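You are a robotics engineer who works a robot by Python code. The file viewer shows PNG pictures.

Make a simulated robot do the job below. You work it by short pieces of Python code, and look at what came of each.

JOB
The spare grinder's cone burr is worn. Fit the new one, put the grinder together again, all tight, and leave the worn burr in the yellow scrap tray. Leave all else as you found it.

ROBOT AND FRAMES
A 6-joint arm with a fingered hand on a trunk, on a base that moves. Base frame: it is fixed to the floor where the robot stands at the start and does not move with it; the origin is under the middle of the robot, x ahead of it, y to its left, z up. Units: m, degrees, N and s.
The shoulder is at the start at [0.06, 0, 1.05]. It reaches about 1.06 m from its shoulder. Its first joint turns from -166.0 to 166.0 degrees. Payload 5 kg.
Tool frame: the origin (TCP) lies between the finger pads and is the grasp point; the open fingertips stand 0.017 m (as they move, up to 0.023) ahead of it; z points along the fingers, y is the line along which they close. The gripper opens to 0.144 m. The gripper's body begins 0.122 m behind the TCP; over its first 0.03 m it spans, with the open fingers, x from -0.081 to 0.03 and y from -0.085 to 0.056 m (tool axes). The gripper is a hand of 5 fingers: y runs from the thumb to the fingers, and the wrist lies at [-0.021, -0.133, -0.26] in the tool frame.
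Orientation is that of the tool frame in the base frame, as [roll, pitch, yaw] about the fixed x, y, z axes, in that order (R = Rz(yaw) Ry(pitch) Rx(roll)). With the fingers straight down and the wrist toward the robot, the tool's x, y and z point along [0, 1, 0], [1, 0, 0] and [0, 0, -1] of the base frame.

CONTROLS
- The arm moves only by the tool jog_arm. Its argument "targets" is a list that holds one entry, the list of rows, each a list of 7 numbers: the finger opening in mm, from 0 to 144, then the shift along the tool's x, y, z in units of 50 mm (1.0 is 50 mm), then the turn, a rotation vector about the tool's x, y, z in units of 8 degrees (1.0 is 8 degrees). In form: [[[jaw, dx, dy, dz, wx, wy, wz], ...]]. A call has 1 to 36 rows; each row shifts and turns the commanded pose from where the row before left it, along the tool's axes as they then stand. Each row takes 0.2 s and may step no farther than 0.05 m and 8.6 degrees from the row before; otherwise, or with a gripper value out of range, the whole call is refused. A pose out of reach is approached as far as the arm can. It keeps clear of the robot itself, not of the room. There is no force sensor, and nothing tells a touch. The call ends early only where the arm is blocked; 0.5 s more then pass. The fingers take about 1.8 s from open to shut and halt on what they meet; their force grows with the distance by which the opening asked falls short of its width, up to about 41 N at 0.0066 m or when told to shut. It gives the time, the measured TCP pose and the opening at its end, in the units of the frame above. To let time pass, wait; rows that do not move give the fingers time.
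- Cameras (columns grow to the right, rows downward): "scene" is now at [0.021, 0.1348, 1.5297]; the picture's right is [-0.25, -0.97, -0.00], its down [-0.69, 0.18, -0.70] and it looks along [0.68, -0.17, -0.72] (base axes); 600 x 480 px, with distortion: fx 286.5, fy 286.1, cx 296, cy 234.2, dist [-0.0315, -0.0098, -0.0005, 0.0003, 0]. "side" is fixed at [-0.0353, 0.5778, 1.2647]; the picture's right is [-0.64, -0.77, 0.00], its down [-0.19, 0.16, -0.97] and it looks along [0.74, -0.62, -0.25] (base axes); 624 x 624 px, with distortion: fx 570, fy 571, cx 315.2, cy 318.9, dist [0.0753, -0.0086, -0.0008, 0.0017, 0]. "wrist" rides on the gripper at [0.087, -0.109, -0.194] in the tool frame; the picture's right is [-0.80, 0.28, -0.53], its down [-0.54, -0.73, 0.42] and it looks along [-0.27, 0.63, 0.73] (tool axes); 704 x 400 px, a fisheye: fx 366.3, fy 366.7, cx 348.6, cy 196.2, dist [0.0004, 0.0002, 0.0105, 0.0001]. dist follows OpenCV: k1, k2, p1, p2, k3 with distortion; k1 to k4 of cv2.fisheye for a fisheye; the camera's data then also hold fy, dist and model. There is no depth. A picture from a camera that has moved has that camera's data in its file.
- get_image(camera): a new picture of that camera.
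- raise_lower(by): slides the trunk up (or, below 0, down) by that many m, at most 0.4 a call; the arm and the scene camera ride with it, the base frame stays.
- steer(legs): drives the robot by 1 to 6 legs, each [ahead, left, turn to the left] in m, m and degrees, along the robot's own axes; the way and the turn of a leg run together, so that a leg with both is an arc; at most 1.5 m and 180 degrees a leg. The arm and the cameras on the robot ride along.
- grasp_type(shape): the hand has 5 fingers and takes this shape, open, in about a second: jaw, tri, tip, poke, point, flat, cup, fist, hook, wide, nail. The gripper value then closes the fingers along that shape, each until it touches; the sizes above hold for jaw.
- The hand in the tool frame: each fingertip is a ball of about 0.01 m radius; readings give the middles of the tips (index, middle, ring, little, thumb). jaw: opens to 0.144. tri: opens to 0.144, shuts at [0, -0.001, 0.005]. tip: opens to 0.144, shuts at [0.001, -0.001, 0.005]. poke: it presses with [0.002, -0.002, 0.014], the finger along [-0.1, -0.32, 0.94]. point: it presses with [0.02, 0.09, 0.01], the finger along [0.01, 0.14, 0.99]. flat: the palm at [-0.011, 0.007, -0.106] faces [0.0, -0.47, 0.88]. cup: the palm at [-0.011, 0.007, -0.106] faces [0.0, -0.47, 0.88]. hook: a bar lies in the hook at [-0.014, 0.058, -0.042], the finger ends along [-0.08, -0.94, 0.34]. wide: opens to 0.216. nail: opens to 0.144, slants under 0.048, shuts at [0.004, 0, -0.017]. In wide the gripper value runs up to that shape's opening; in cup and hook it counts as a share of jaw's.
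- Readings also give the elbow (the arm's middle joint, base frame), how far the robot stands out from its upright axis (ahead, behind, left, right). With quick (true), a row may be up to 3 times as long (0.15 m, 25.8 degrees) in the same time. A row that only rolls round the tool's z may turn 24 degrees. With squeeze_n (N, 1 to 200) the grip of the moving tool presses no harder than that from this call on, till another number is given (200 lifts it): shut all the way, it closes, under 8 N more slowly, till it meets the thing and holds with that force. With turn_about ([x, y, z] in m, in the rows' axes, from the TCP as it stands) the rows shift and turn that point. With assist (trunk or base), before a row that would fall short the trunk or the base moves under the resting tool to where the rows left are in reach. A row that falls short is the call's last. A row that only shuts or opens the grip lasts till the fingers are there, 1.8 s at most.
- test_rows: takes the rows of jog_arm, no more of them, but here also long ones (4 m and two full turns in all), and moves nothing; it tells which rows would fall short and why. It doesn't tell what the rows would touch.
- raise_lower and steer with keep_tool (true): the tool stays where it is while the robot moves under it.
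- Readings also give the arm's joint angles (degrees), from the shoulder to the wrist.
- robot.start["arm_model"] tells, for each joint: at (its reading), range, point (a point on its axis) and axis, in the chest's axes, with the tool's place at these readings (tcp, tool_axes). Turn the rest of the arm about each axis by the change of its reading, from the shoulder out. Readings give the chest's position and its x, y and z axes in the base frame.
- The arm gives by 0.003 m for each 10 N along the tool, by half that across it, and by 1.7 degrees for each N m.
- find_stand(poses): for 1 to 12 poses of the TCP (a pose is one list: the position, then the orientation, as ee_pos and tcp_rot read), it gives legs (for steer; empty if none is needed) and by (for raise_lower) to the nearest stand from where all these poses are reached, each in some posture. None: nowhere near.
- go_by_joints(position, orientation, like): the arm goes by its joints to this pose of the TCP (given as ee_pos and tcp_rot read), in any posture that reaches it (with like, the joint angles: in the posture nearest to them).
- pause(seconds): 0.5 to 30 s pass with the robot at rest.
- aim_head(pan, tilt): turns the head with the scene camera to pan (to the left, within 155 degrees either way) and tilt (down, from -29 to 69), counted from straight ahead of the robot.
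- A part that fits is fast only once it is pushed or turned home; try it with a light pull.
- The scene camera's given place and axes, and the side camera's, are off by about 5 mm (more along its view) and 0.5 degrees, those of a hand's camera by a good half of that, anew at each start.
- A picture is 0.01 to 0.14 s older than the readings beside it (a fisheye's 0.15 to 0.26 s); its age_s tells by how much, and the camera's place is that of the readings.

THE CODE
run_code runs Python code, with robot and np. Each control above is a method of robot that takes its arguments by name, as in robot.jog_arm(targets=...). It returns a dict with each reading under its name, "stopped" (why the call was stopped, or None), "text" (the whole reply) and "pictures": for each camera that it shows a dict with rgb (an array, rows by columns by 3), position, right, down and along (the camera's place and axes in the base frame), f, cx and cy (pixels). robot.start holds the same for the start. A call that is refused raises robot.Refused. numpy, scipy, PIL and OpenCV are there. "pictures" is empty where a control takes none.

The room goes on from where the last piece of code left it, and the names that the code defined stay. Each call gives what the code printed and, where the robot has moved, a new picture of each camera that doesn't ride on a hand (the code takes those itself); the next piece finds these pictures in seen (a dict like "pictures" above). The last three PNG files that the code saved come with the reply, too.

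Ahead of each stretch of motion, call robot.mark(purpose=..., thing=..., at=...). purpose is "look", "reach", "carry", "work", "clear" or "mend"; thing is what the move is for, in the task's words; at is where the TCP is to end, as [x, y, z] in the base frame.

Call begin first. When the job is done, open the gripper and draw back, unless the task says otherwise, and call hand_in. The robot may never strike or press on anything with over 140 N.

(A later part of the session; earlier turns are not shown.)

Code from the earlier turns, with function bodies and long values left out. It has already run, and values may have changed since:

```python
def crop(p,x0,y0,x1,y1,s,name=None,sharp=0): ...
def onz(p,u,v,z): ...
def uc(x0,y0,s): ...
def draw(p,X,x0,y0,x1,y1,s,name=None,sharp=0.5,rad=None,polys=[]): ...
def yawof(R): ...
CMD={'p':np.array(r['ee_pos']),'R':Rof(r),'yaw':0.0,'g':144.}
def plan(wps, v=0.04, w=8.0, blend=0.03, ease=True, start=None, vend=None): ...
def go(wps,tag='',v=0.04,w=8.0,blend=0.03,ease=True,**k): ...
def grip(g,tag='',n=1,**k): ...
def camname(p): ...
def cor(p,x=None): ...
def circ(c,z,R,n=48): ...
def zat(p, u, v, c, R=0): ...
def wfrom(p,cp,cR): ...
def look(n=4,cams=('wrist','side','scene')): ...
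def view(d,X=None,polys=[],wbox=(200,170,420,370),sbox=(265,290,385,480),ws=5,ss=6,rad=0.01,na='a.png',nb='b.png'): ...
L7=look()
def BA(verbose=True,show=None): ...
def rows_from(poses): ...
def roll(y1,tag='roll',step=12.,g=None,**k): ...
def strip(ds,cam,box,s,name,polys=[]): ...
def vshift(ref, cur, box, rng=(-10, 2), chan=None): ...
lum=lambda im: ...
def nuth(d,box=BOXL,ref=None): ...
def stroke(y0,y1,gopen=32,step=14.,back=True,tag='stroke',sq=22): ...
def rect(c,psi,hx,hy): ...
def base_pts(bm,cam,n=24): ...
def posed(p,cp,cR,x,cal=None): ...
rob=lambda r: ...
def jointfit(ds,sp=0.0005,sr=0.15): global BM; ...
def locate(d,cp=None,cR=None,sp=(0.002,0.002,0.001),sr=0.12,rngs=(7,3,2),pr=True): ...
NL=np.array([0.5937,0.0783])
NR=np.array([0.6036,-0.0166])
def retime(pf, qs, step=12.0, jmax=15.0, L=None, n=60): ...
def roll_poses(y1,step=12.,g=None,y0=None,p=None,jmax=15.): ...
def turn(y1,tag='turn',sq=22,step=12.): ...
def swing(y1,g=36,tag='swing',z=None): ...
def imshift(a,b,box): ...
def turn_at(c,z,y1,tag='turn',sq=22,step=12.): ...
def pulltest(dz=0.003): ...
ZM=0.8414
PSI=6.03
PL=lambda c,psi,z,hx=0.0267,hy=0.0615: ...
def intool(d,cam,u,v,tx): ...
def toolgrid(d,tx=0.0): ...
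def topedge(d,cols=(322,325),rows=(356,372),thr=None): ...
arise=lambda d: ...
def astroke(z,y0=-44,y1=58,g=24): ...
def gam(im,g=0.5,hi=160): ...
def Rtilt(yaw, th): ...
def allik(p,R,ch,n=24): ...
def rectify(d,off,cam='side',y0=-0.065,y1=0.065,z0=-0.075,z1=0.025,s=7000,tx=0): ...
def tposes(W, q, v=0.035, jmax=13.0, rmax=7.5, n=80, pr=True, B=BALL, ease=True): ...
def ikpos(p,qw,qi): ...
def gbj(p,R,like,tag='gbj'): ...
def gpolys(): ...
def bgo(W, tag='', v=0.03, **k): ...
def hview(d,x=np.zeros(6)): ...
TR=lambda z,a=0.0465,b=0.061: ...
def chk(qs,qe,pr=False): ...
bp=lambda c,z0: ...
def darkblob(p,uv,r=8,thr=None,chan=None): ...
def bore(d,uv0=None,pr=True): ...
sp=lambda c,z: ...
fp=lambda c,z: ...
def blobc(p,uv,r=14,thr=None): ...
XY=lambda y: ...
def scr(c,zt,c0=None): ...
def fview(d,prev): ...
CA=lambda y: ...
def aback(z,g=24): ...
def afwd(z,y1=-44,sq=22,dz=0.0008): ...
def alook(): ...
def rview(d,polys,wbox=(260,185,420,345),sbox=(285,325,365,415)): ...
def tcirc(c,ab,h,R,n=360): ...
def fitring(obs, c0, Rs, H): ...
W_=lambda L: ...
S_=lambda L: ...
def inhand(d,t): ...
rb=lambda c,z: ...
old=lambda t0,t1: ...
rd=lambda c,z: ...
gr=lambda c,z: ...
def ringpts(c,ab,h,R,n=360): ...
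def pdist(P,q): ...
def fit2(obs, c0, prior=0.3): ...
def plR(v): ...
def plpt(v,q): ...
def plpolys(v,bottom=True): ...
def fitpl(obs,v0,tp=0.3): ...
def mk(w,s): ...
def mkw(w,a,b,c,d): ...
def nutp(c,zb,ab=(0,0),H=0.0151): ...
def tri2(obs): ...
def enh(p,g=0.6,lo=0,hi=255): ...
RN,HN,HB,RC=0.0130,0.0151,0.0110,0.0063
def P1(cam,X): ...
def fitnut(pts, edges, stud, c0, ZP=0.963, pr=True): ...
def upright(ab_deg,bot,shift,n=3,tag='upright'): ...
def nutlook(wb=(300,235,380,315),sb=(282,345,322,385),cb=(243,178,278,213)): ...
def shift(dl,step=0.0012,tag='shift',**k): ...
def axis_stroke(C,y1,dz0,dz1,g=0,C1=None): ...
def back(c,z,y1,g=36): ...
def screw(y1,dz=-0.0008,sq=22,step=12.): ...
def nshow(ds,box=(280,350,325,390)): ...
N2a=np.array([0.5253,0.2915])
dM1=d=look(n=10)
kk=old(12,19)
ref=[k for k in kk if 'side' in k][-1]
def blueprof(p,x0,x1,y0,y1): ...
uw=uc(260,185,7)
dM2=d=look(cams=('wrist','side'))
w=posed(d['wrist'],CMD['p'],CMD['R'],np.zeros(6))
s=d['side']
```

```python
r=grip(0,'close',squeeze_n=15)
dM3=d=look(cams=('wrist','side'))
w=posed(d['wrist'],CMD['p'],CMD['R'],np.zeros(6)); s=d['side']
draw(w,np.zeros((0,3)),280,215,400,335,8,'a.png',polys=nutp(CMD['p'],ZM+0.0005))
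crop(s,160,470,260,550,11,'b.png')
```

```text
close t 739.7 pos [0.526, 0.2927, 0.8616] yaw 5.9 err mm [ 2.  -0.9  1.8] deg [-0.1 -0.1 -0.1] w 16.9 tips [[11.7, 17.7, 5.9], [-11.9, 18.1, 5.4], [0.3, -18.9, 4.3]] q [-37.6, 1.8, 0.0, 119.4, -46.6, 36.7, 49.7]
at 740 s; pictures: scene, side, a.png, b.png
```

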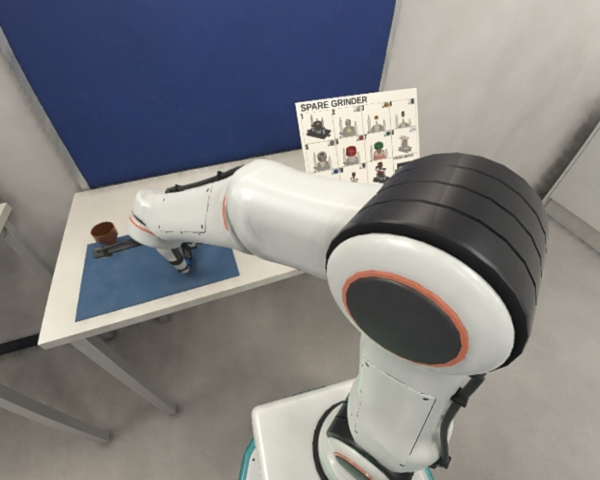

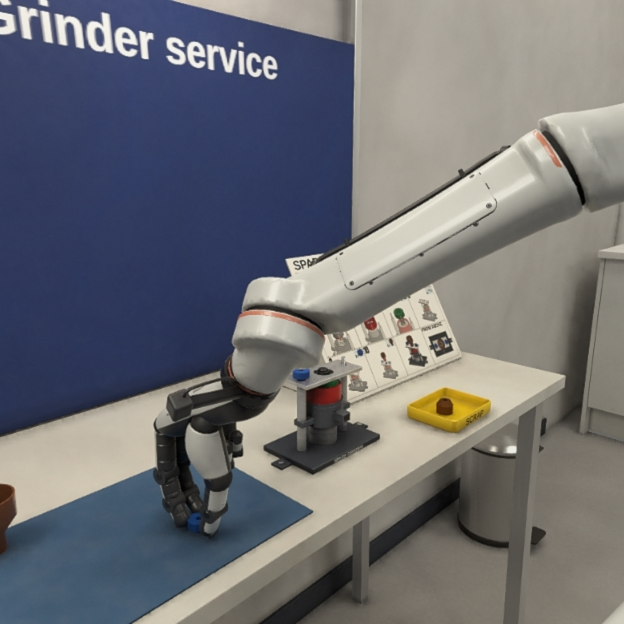

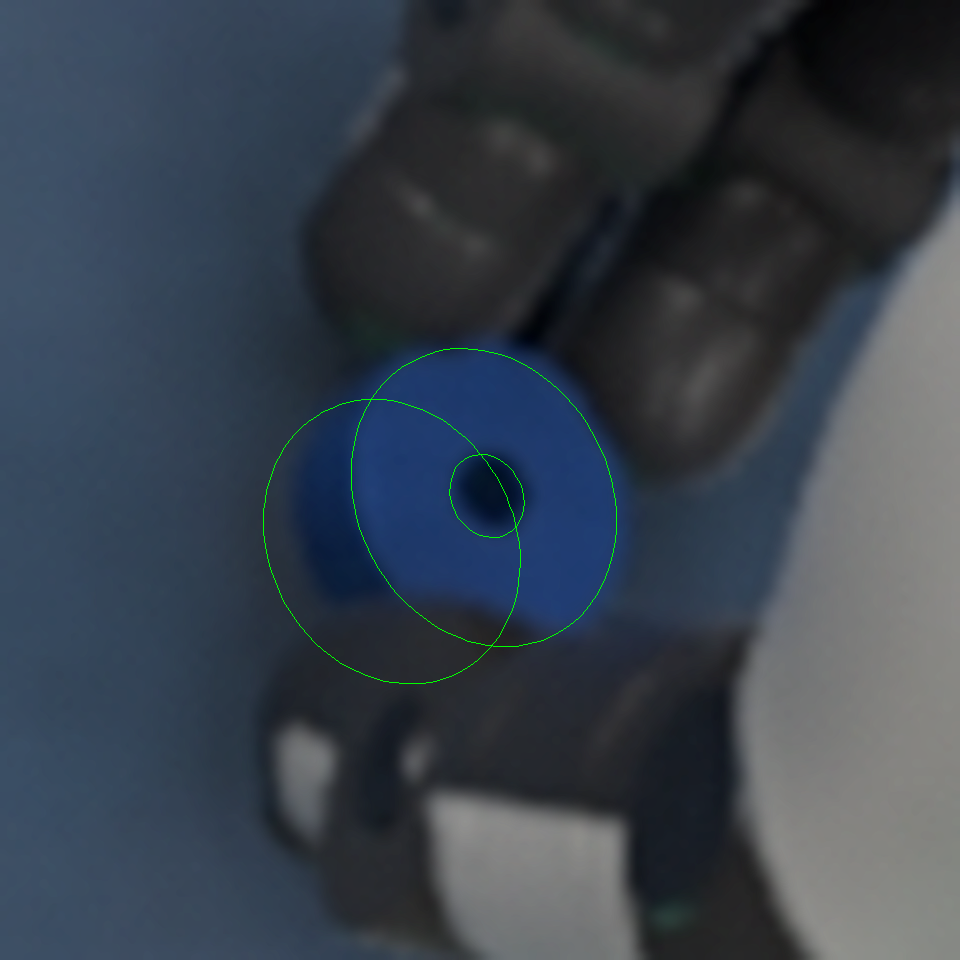

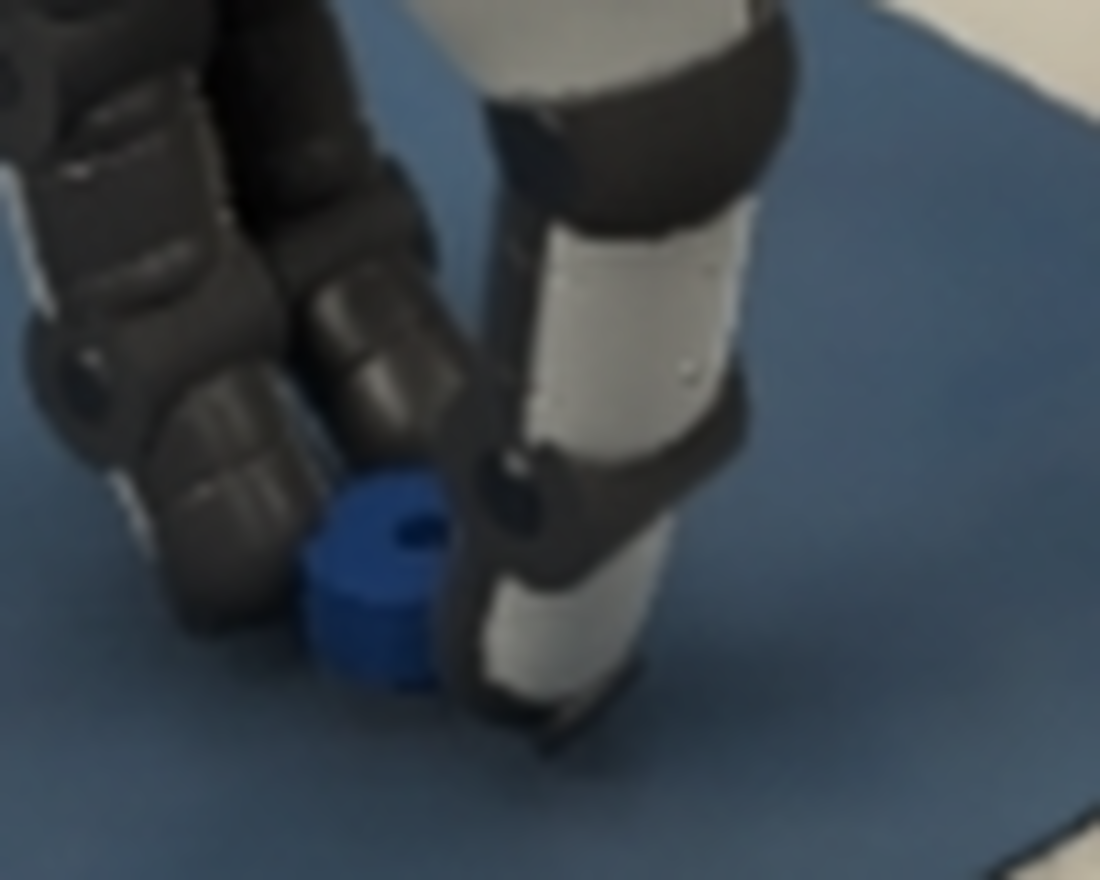

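```python
robot.mark(purpose="carry",thing="right blue nut",at=[NR[0],NR[1],0.985])
r=go([((0.5240,0.2936,0.90),PSI,0),((0.56,0.17,1.025),22,0),((NR[0],NR[1],1.025),48,0),((NR[0],NR[1],0.9985),48,0)],'carry N2',v=0.035)
print(P1(cor(dM3['side']),[[NR[0],NR[1],0.98]]),P1(dM1['scene'],[[NR[0],NR[1],0.98]]))
dM4,x,w,s,sc=nutlook(sb=(324,335,364,375),cb=(277,171,312,206))
```

```text
carry N2 t 743.5 pos [0.6064, -0.02, 0.9989] yaw 47.6 err mm [ 2.8 -3.4  0.4] deg [ 0.1  0.1 -0.4] w 16.4 tips [[13.8, 16.9, 5.8], [-12.5, 17.8, 4.9], [0.3, -18.9, 4.3]] q [15.7, 6.3, 0.0, 94.2, 14.2, 77.6, -96.5] 
[[343.1032 354.8734]] [[297.6848 189.57  ]]
loc off mm [ 0.5 -0.9 -1.1] deg [-0.01  0.   -0.11] sides [ 7  0 12 24] med px 0.18 sd [0.3 0.4 0.5]
at 744 s; pictures: scene, side, a.png, b.png, c.png
```

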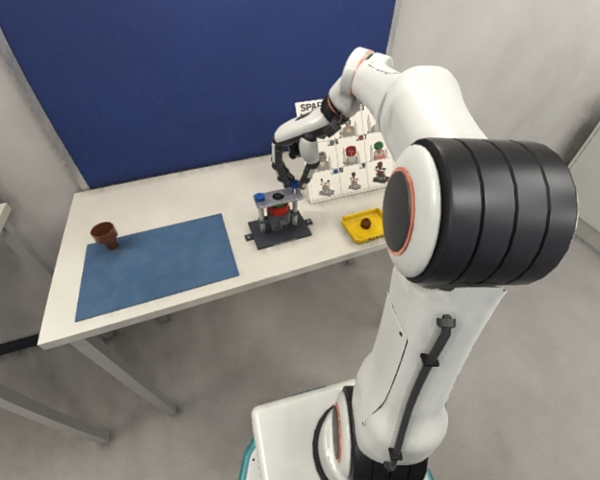

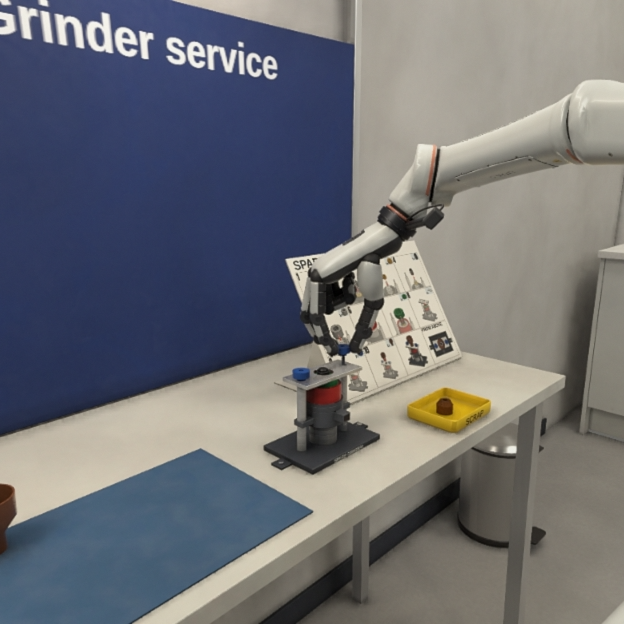

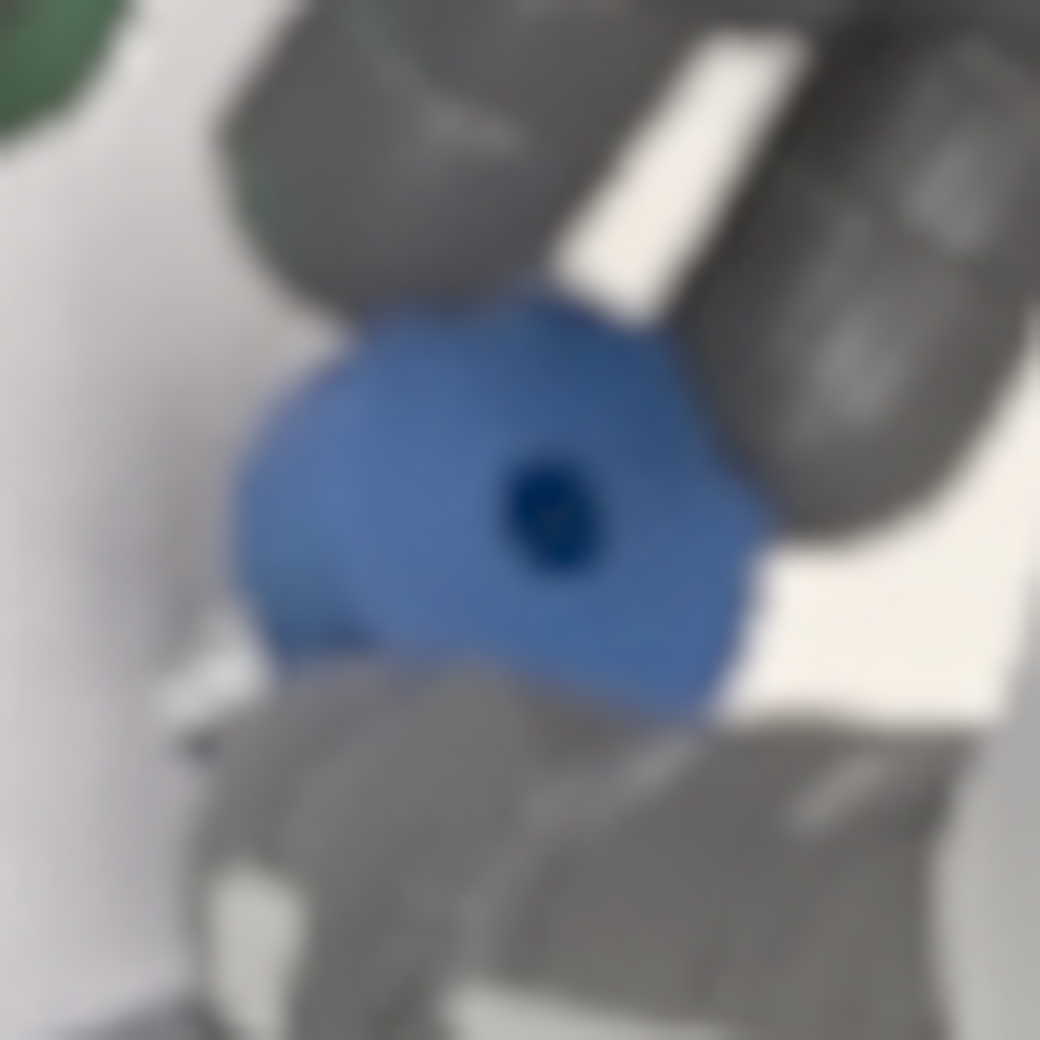

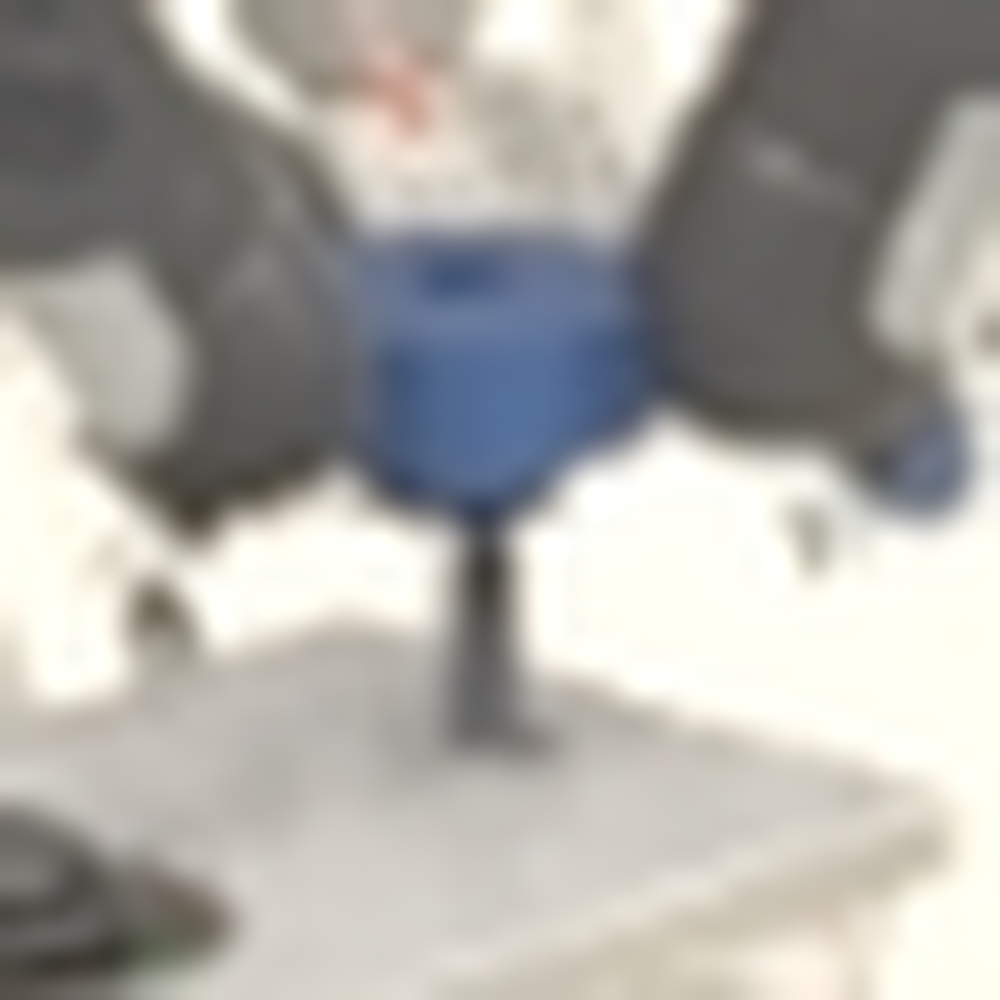

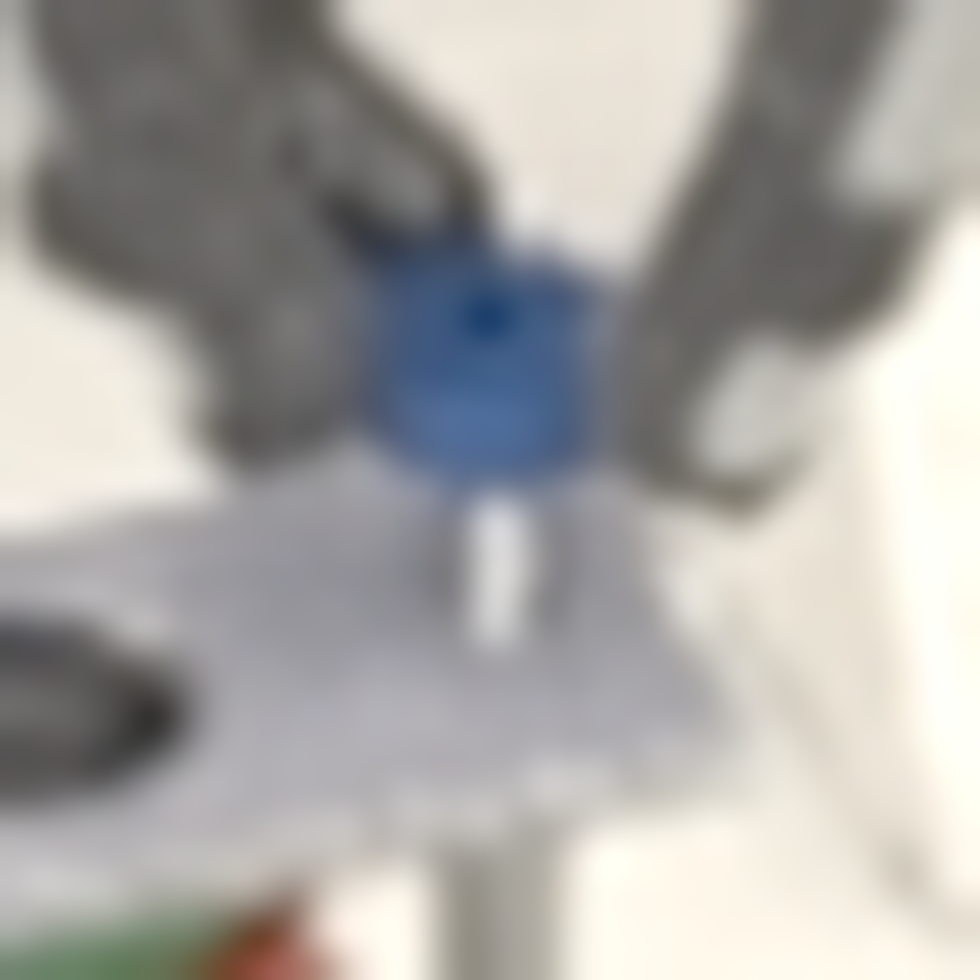

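```python
uw=uc(300,235,13); us=uc(324,335,25); un=uc(277,171,28)
pts=[(w,uw(552,517),0,1.5),(s,us(463,277),0,2.5),(s,us(463,487),HN,2.5),(sc,un(488,315),0,1.5)]
eds=[(w,W_([(230,520),(248,610),(280,665),(242,455)]),RN,HB,1),(w,W_([(600,313),(760,590),(745,660),(720,715),(770,530)]),RN,0,1)]
stud=[(w,uw(208,700),0.963,1),(s,us(485,738),0.963,1),(s,us(486,610),0.9716,1),(sc,un(497,635),0.963,1)]
c0=np.array([NR[0],NR[1],0.995])
top,ab,bot=fitnut(pts,eds,stud,c0)
print(P1(w,[[NR[0],NR[1],0.963],[NR[0],NR[1],0.995]])*13-np.array([299.54,234.54])*13)
print(P1(s,[[NR[0],NR[1],0.963],[NR[0],NR[1],0.995]])*25-np.array([323.52,334.52])*25)
print(P1(sc,[[NR[0],NR[1],0.963],[NR[0],NR[1],0.995]])*28-np.array([276.52,170.52])*28)
studR=[np.array([[NR[0],NR[1],z] for z in np.linspace(0.963,1.0,10)]),ringpts((NR[0],NR[1],0.963),(0,0),0,0.003)]
draw(enh(w,0.6,0,230),np.zeros((0,3)),220,150,420,350,5,'a.png',polys=studR+plpolys([0.5986,0.0296,0.963,PSI,0,0],False))
```

```text
top off [3.5 0.9] bottom off [ 3.1 -0.2] z bot 0.9796 lean [1.7 4.2] dR -0.5 res [ 0.3  0.8 -2.1 -1.6 -0.6 -0.5 -0.5  1.3  0.2  0.8  1.7  0.8  0.3  0.2  0.2  0.5  0.9  0.1  0.2 -0.2] dict_values([array([-1. ,  1.9]), array([-0.1, -0.9]), array([-3.1, -1.7])])
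[[221.0168 674.8938]
 [522.0311 529.4632]]
[[487.0944 758.8922]
 [491.8335 286.302 ]]
[[584.0643 681.5833]
 [585.4244 402.1793]]
at 744 s; pictures: a.png
```

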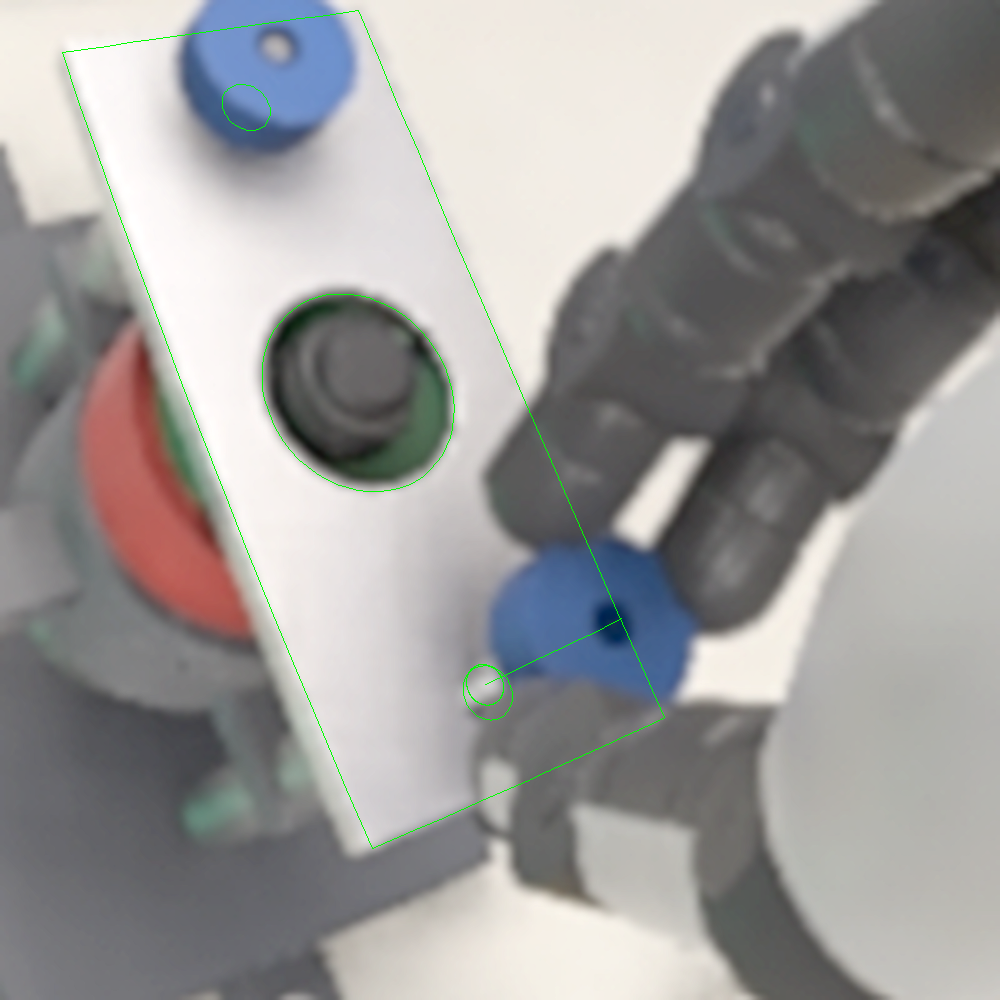

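```python
r=shift([(-0.0022,-0.0004,-0.0015)],step=0.0015,tag='align N2')
dM5,x,w,s,sc=nutlook(sb=(324,335,364,375),cb=(277,171,312,206))
print(P1(w,[[NR[0],NR[1],0.963],[NR[0],NR[1],0.9925]])*13-np.array([299.54,234.54])*13)
```

```text
align N2 t 744.2 pos [0.6043, -0.0191, 0.9966] yaw 47.6 err mm [ 2.9 -2.1 -0.4] deg [ 0.1  0.1 -0.4] w 16.4 tips [[13.8, 16.9, 5.8], [-12.5, 17.8, 4.9], [0.3, -18.9, 4.3]] q [15.8, 6.0, 0.0, 95.0, 14.5, 77.2, -96.6] 
loc off mm [ 0.8  0.2 -0.9] deg [-0.   -0.   -0.11] sides [ 9  0 12 24] med px 0.13 sd [0.3 0.4 0.5]
[[263.8791 672.3941]
 [543.4719 538.7372]]
at 744 s; pictures: scene, side, a.png, b.png, c.png
```

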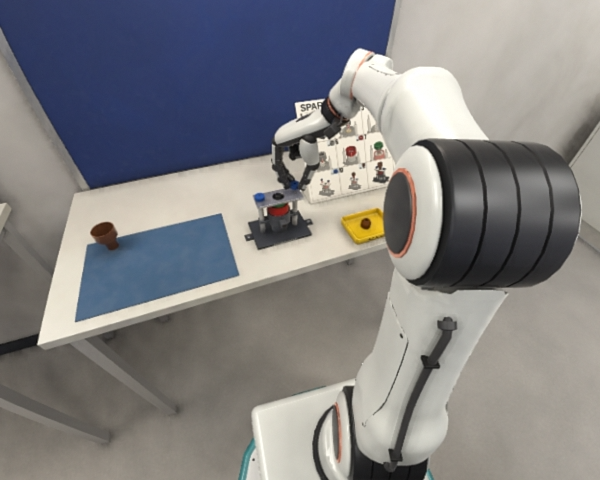

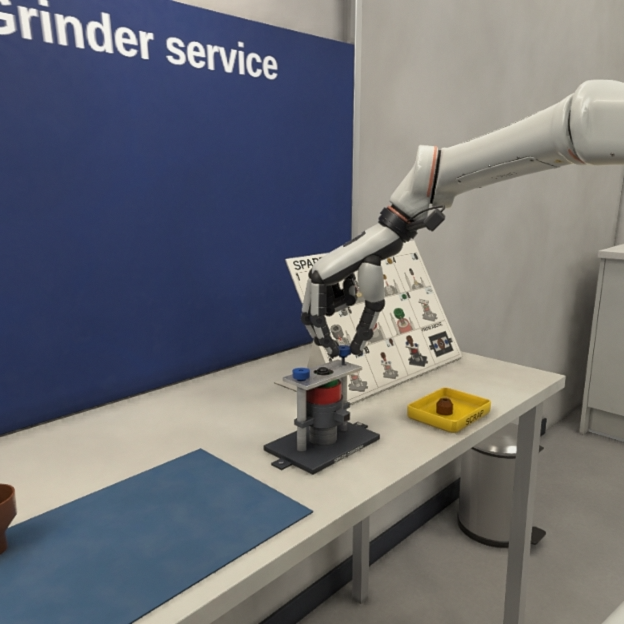

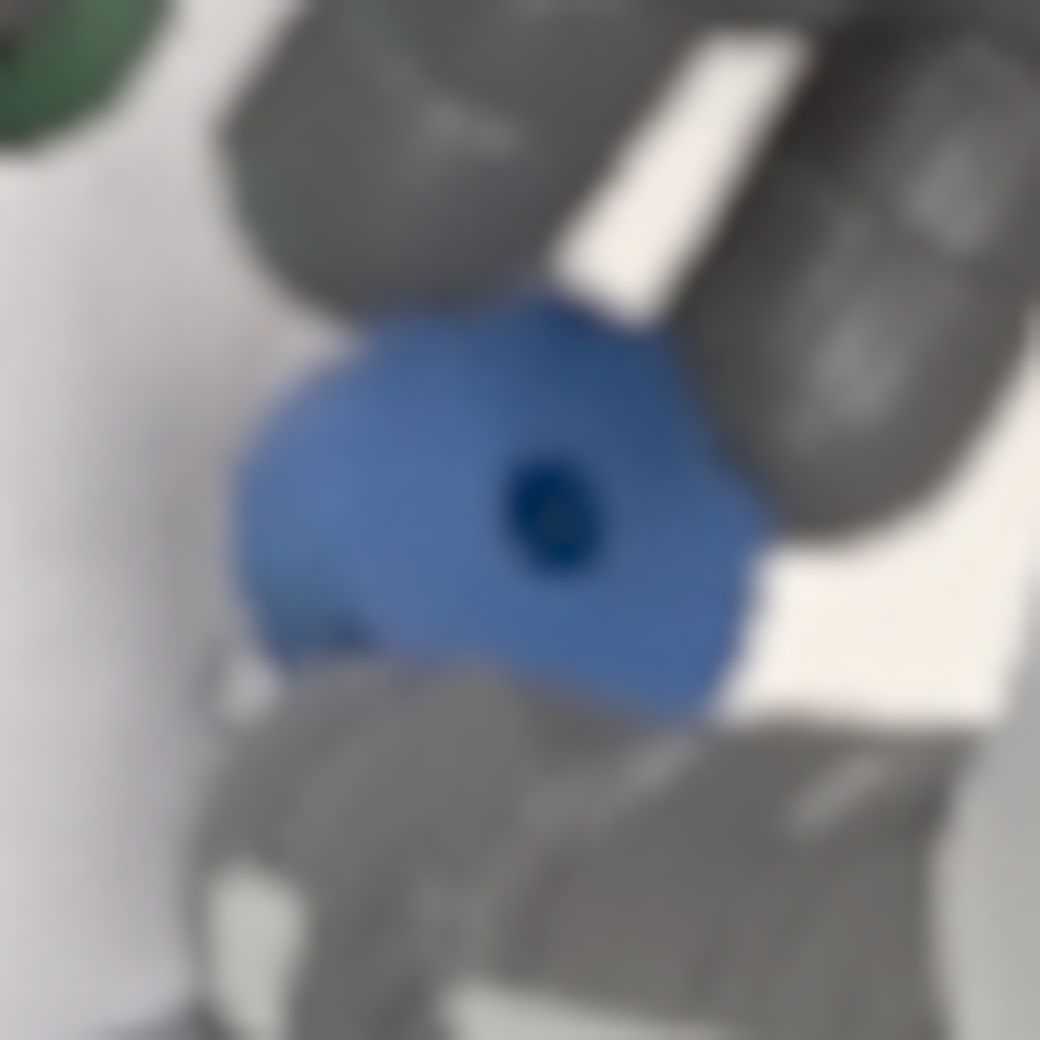

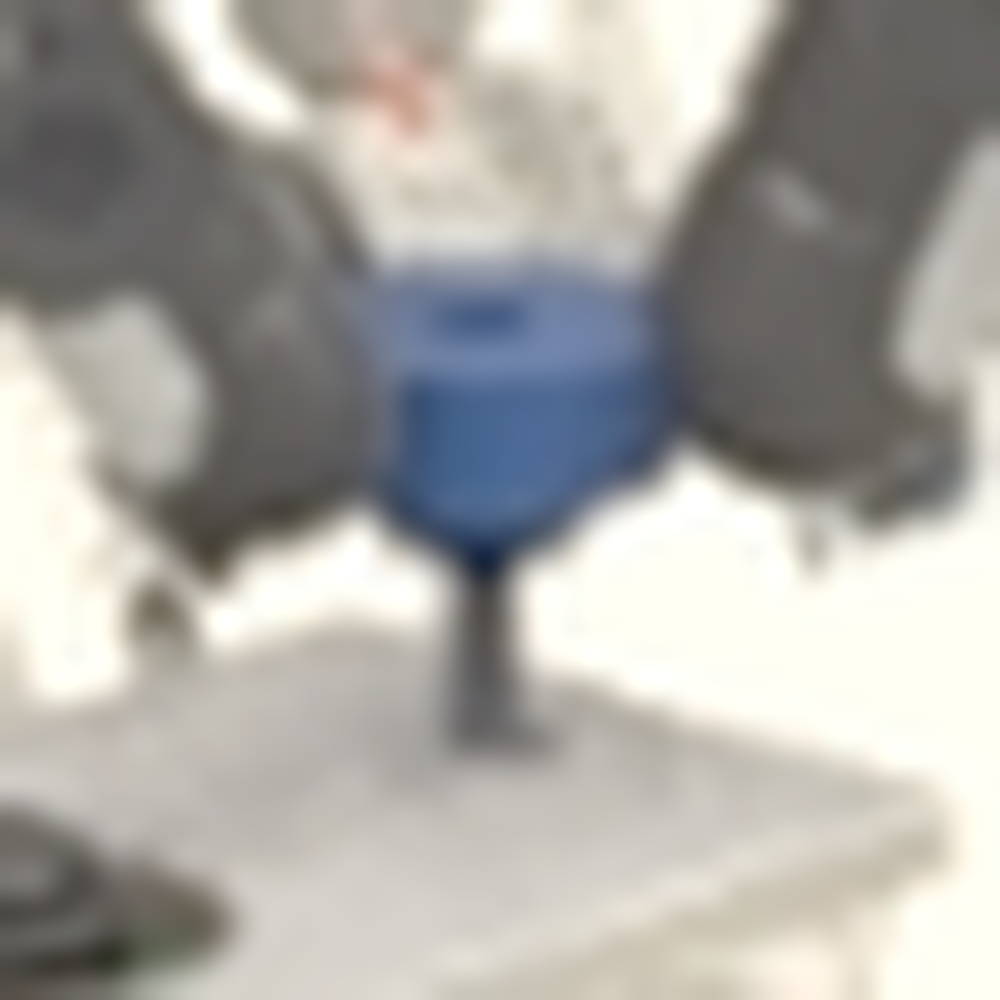

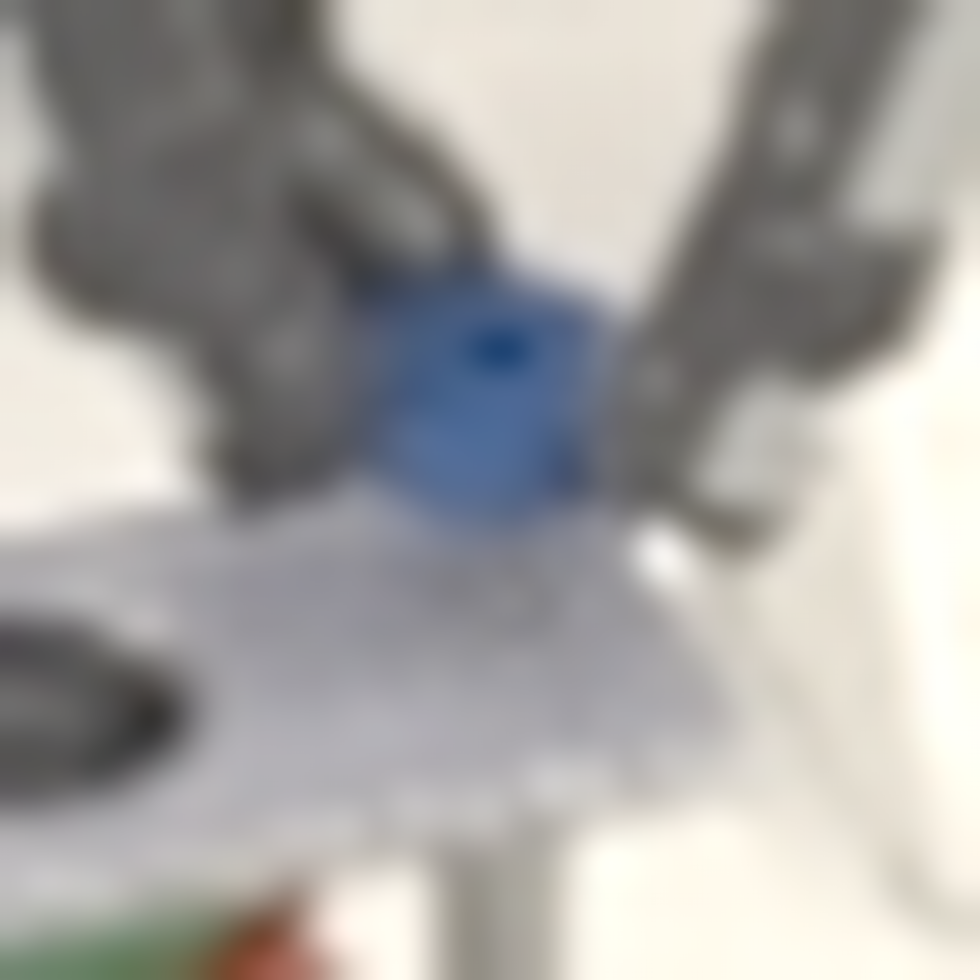

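```python
r=shift([(0,-0.0006,-0.0005),(0,0,-0.0048)],tag='enter N2')
dM6,x,w,s,sc=nutlook(sb=(324,335,364,375),cb=(277,171,312,206))
print(P1(w,[[NR[0],NR[1],0.963],[NR[0],NR[1],0.9872]])*13-np.array([299.54,234.54])*13)
```

```text
enter N2 t 745.5 pos [0.6035, -0.0183, 0.9939] yaw 47.6 err mm [ 2.1 -0.7  2.2] deg [ 0.1 -0.1 -0.4] w 16.8 tips [[13.8, 16.9, 5.8], [-12.5, 17.8, 4.9], [0.3, -18.9, 4.3]] q [15.7, 5.8, 0.0, 95.5, 14.8, 76.7, -96.7] 
loc off mm [-0.4  1.8  1.1] deg [ 0.06  0.02 -0.14] sides [ 8  0 12 24] med px 0.20 sd [0.3 0.4 0.5]
[[316.6889 672.5851]
 [548.0067 563.3087]]
at 745 s; pictures: scene, side, a.png, b.png, c.png
```

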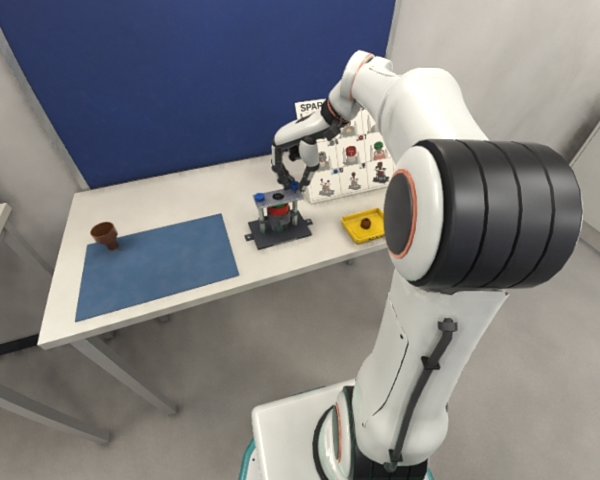

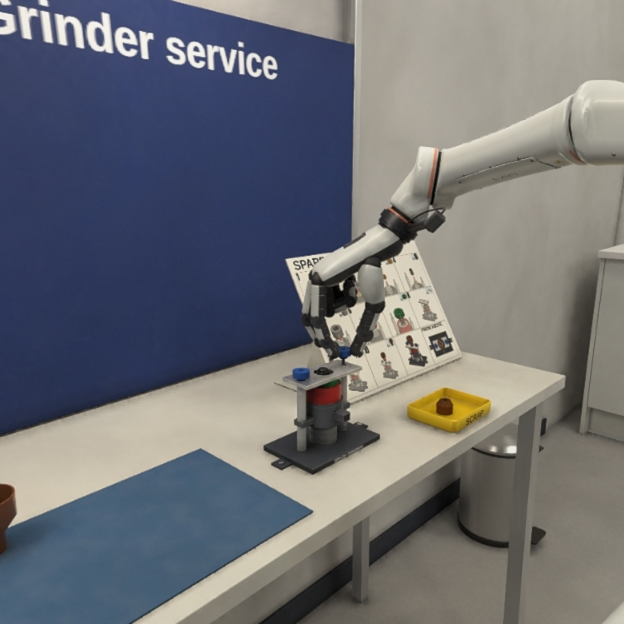

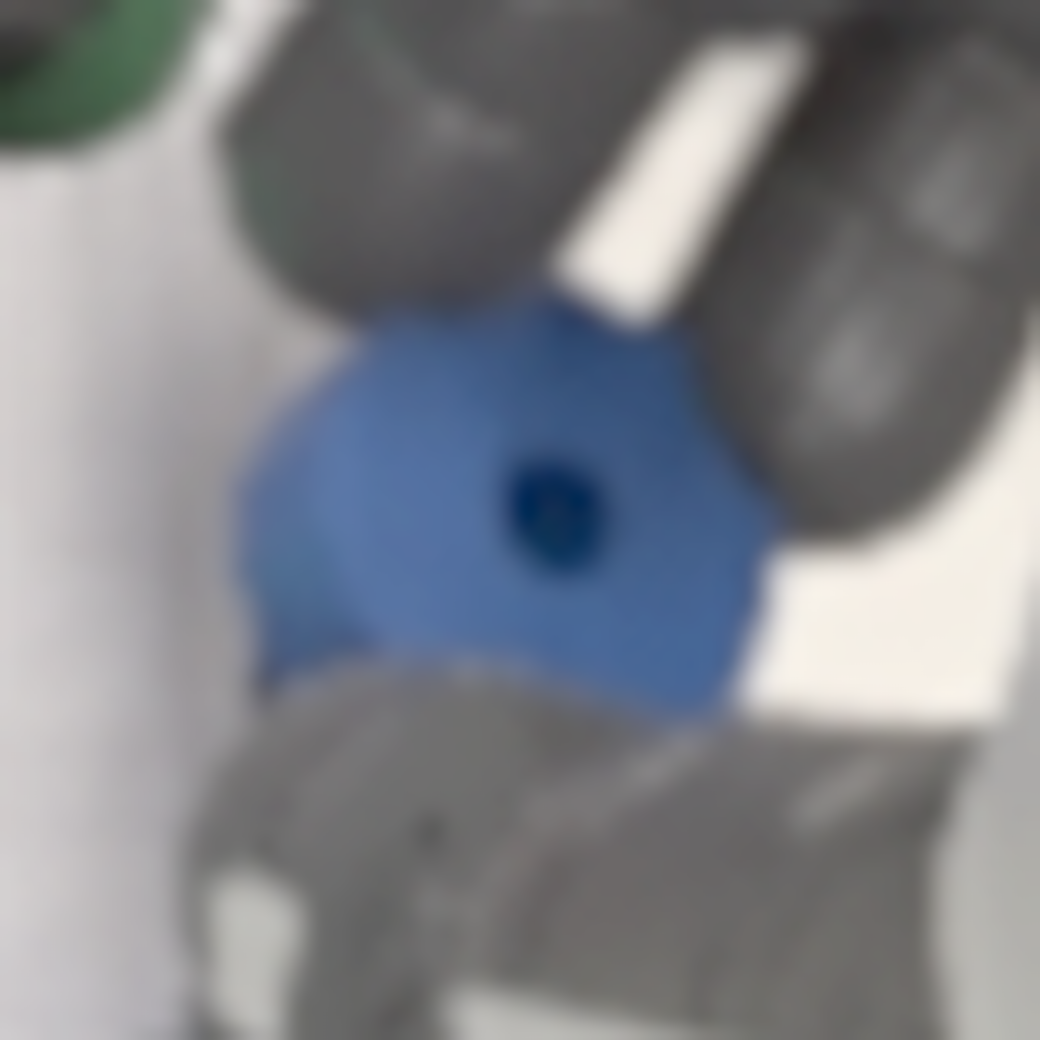

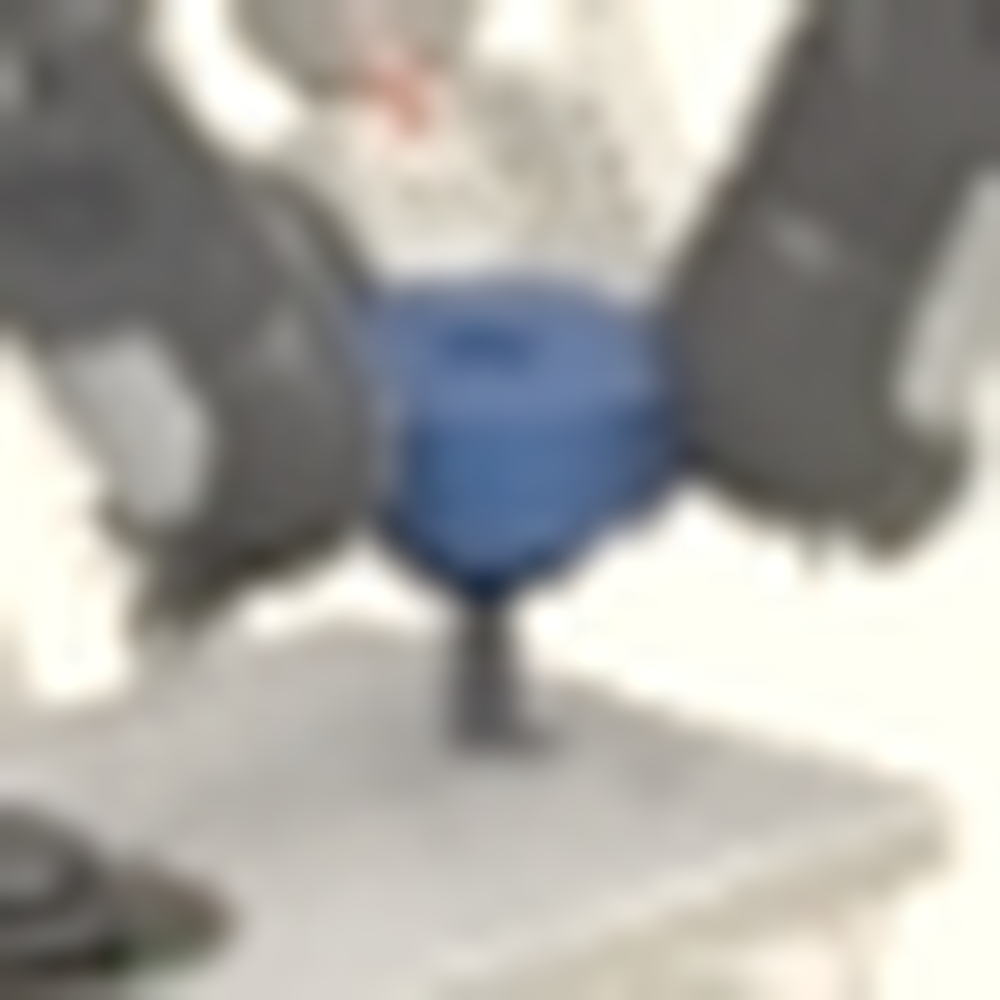

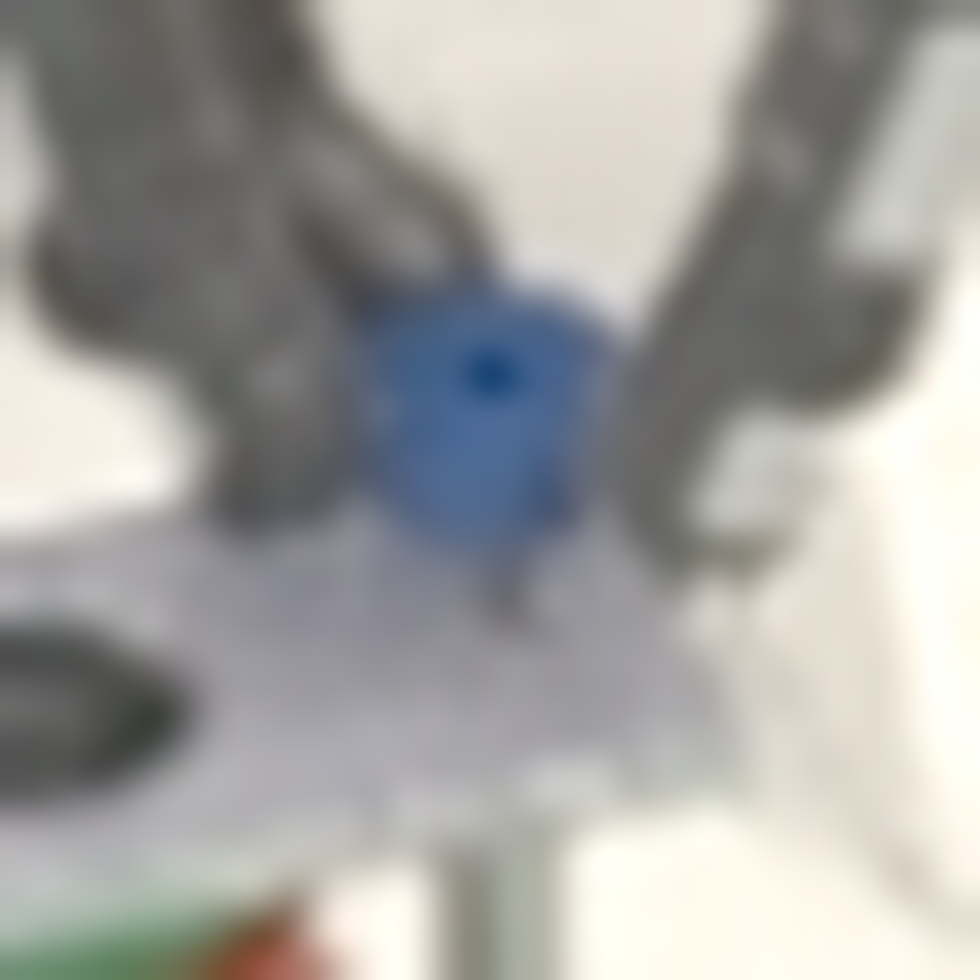

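```python
r=shift([(0.0006,-0.0017,0.0012)],step=0.0008,tag='slide N2')
dM7,x,w,s,sc=nutlook(sb=(324,335,364,375),cb=(277,171,312,206))
print(CMD['p'],CMD['p']+x[:3])
print(P1(w,[[NR[0],NR[1],0.963],[NR[0],NR[1],CMD['p'][2]+x[2]-0.0028]])*13-np.array([299.54,234.54])*13)
```

```text
slide N2 t 746.3 pos [0.6032, -0.0185, 0.9941] yaw 47.6 err mm [1.2 0.8 1.2] deg [ 0.1  0.  -0.4] w 16.7 tips [[13.8, 16.9, 5.8], [-12.5, 17.8, 4.9], [0.3, -18.9, 4.3]] q [15.9, 6.0, 0.0, 95.3, 14.8, 76.9, -96.9] 
loc off mm [-0.6  2.5 -0. ] deg [ 0.05  0.02 -0.14] sides [ 8  0 12 24] med px 0.16 sd [0.3 0.4 0.5]
[ 0.602  -0.0193  0.9929] [ 0.6014 -0.0168  0.9929]
[[303.9472 657.3914]
 [564.3785 532.4831]]
at 746 s; pictures: scene, side, a.png, b.png, c.png
```

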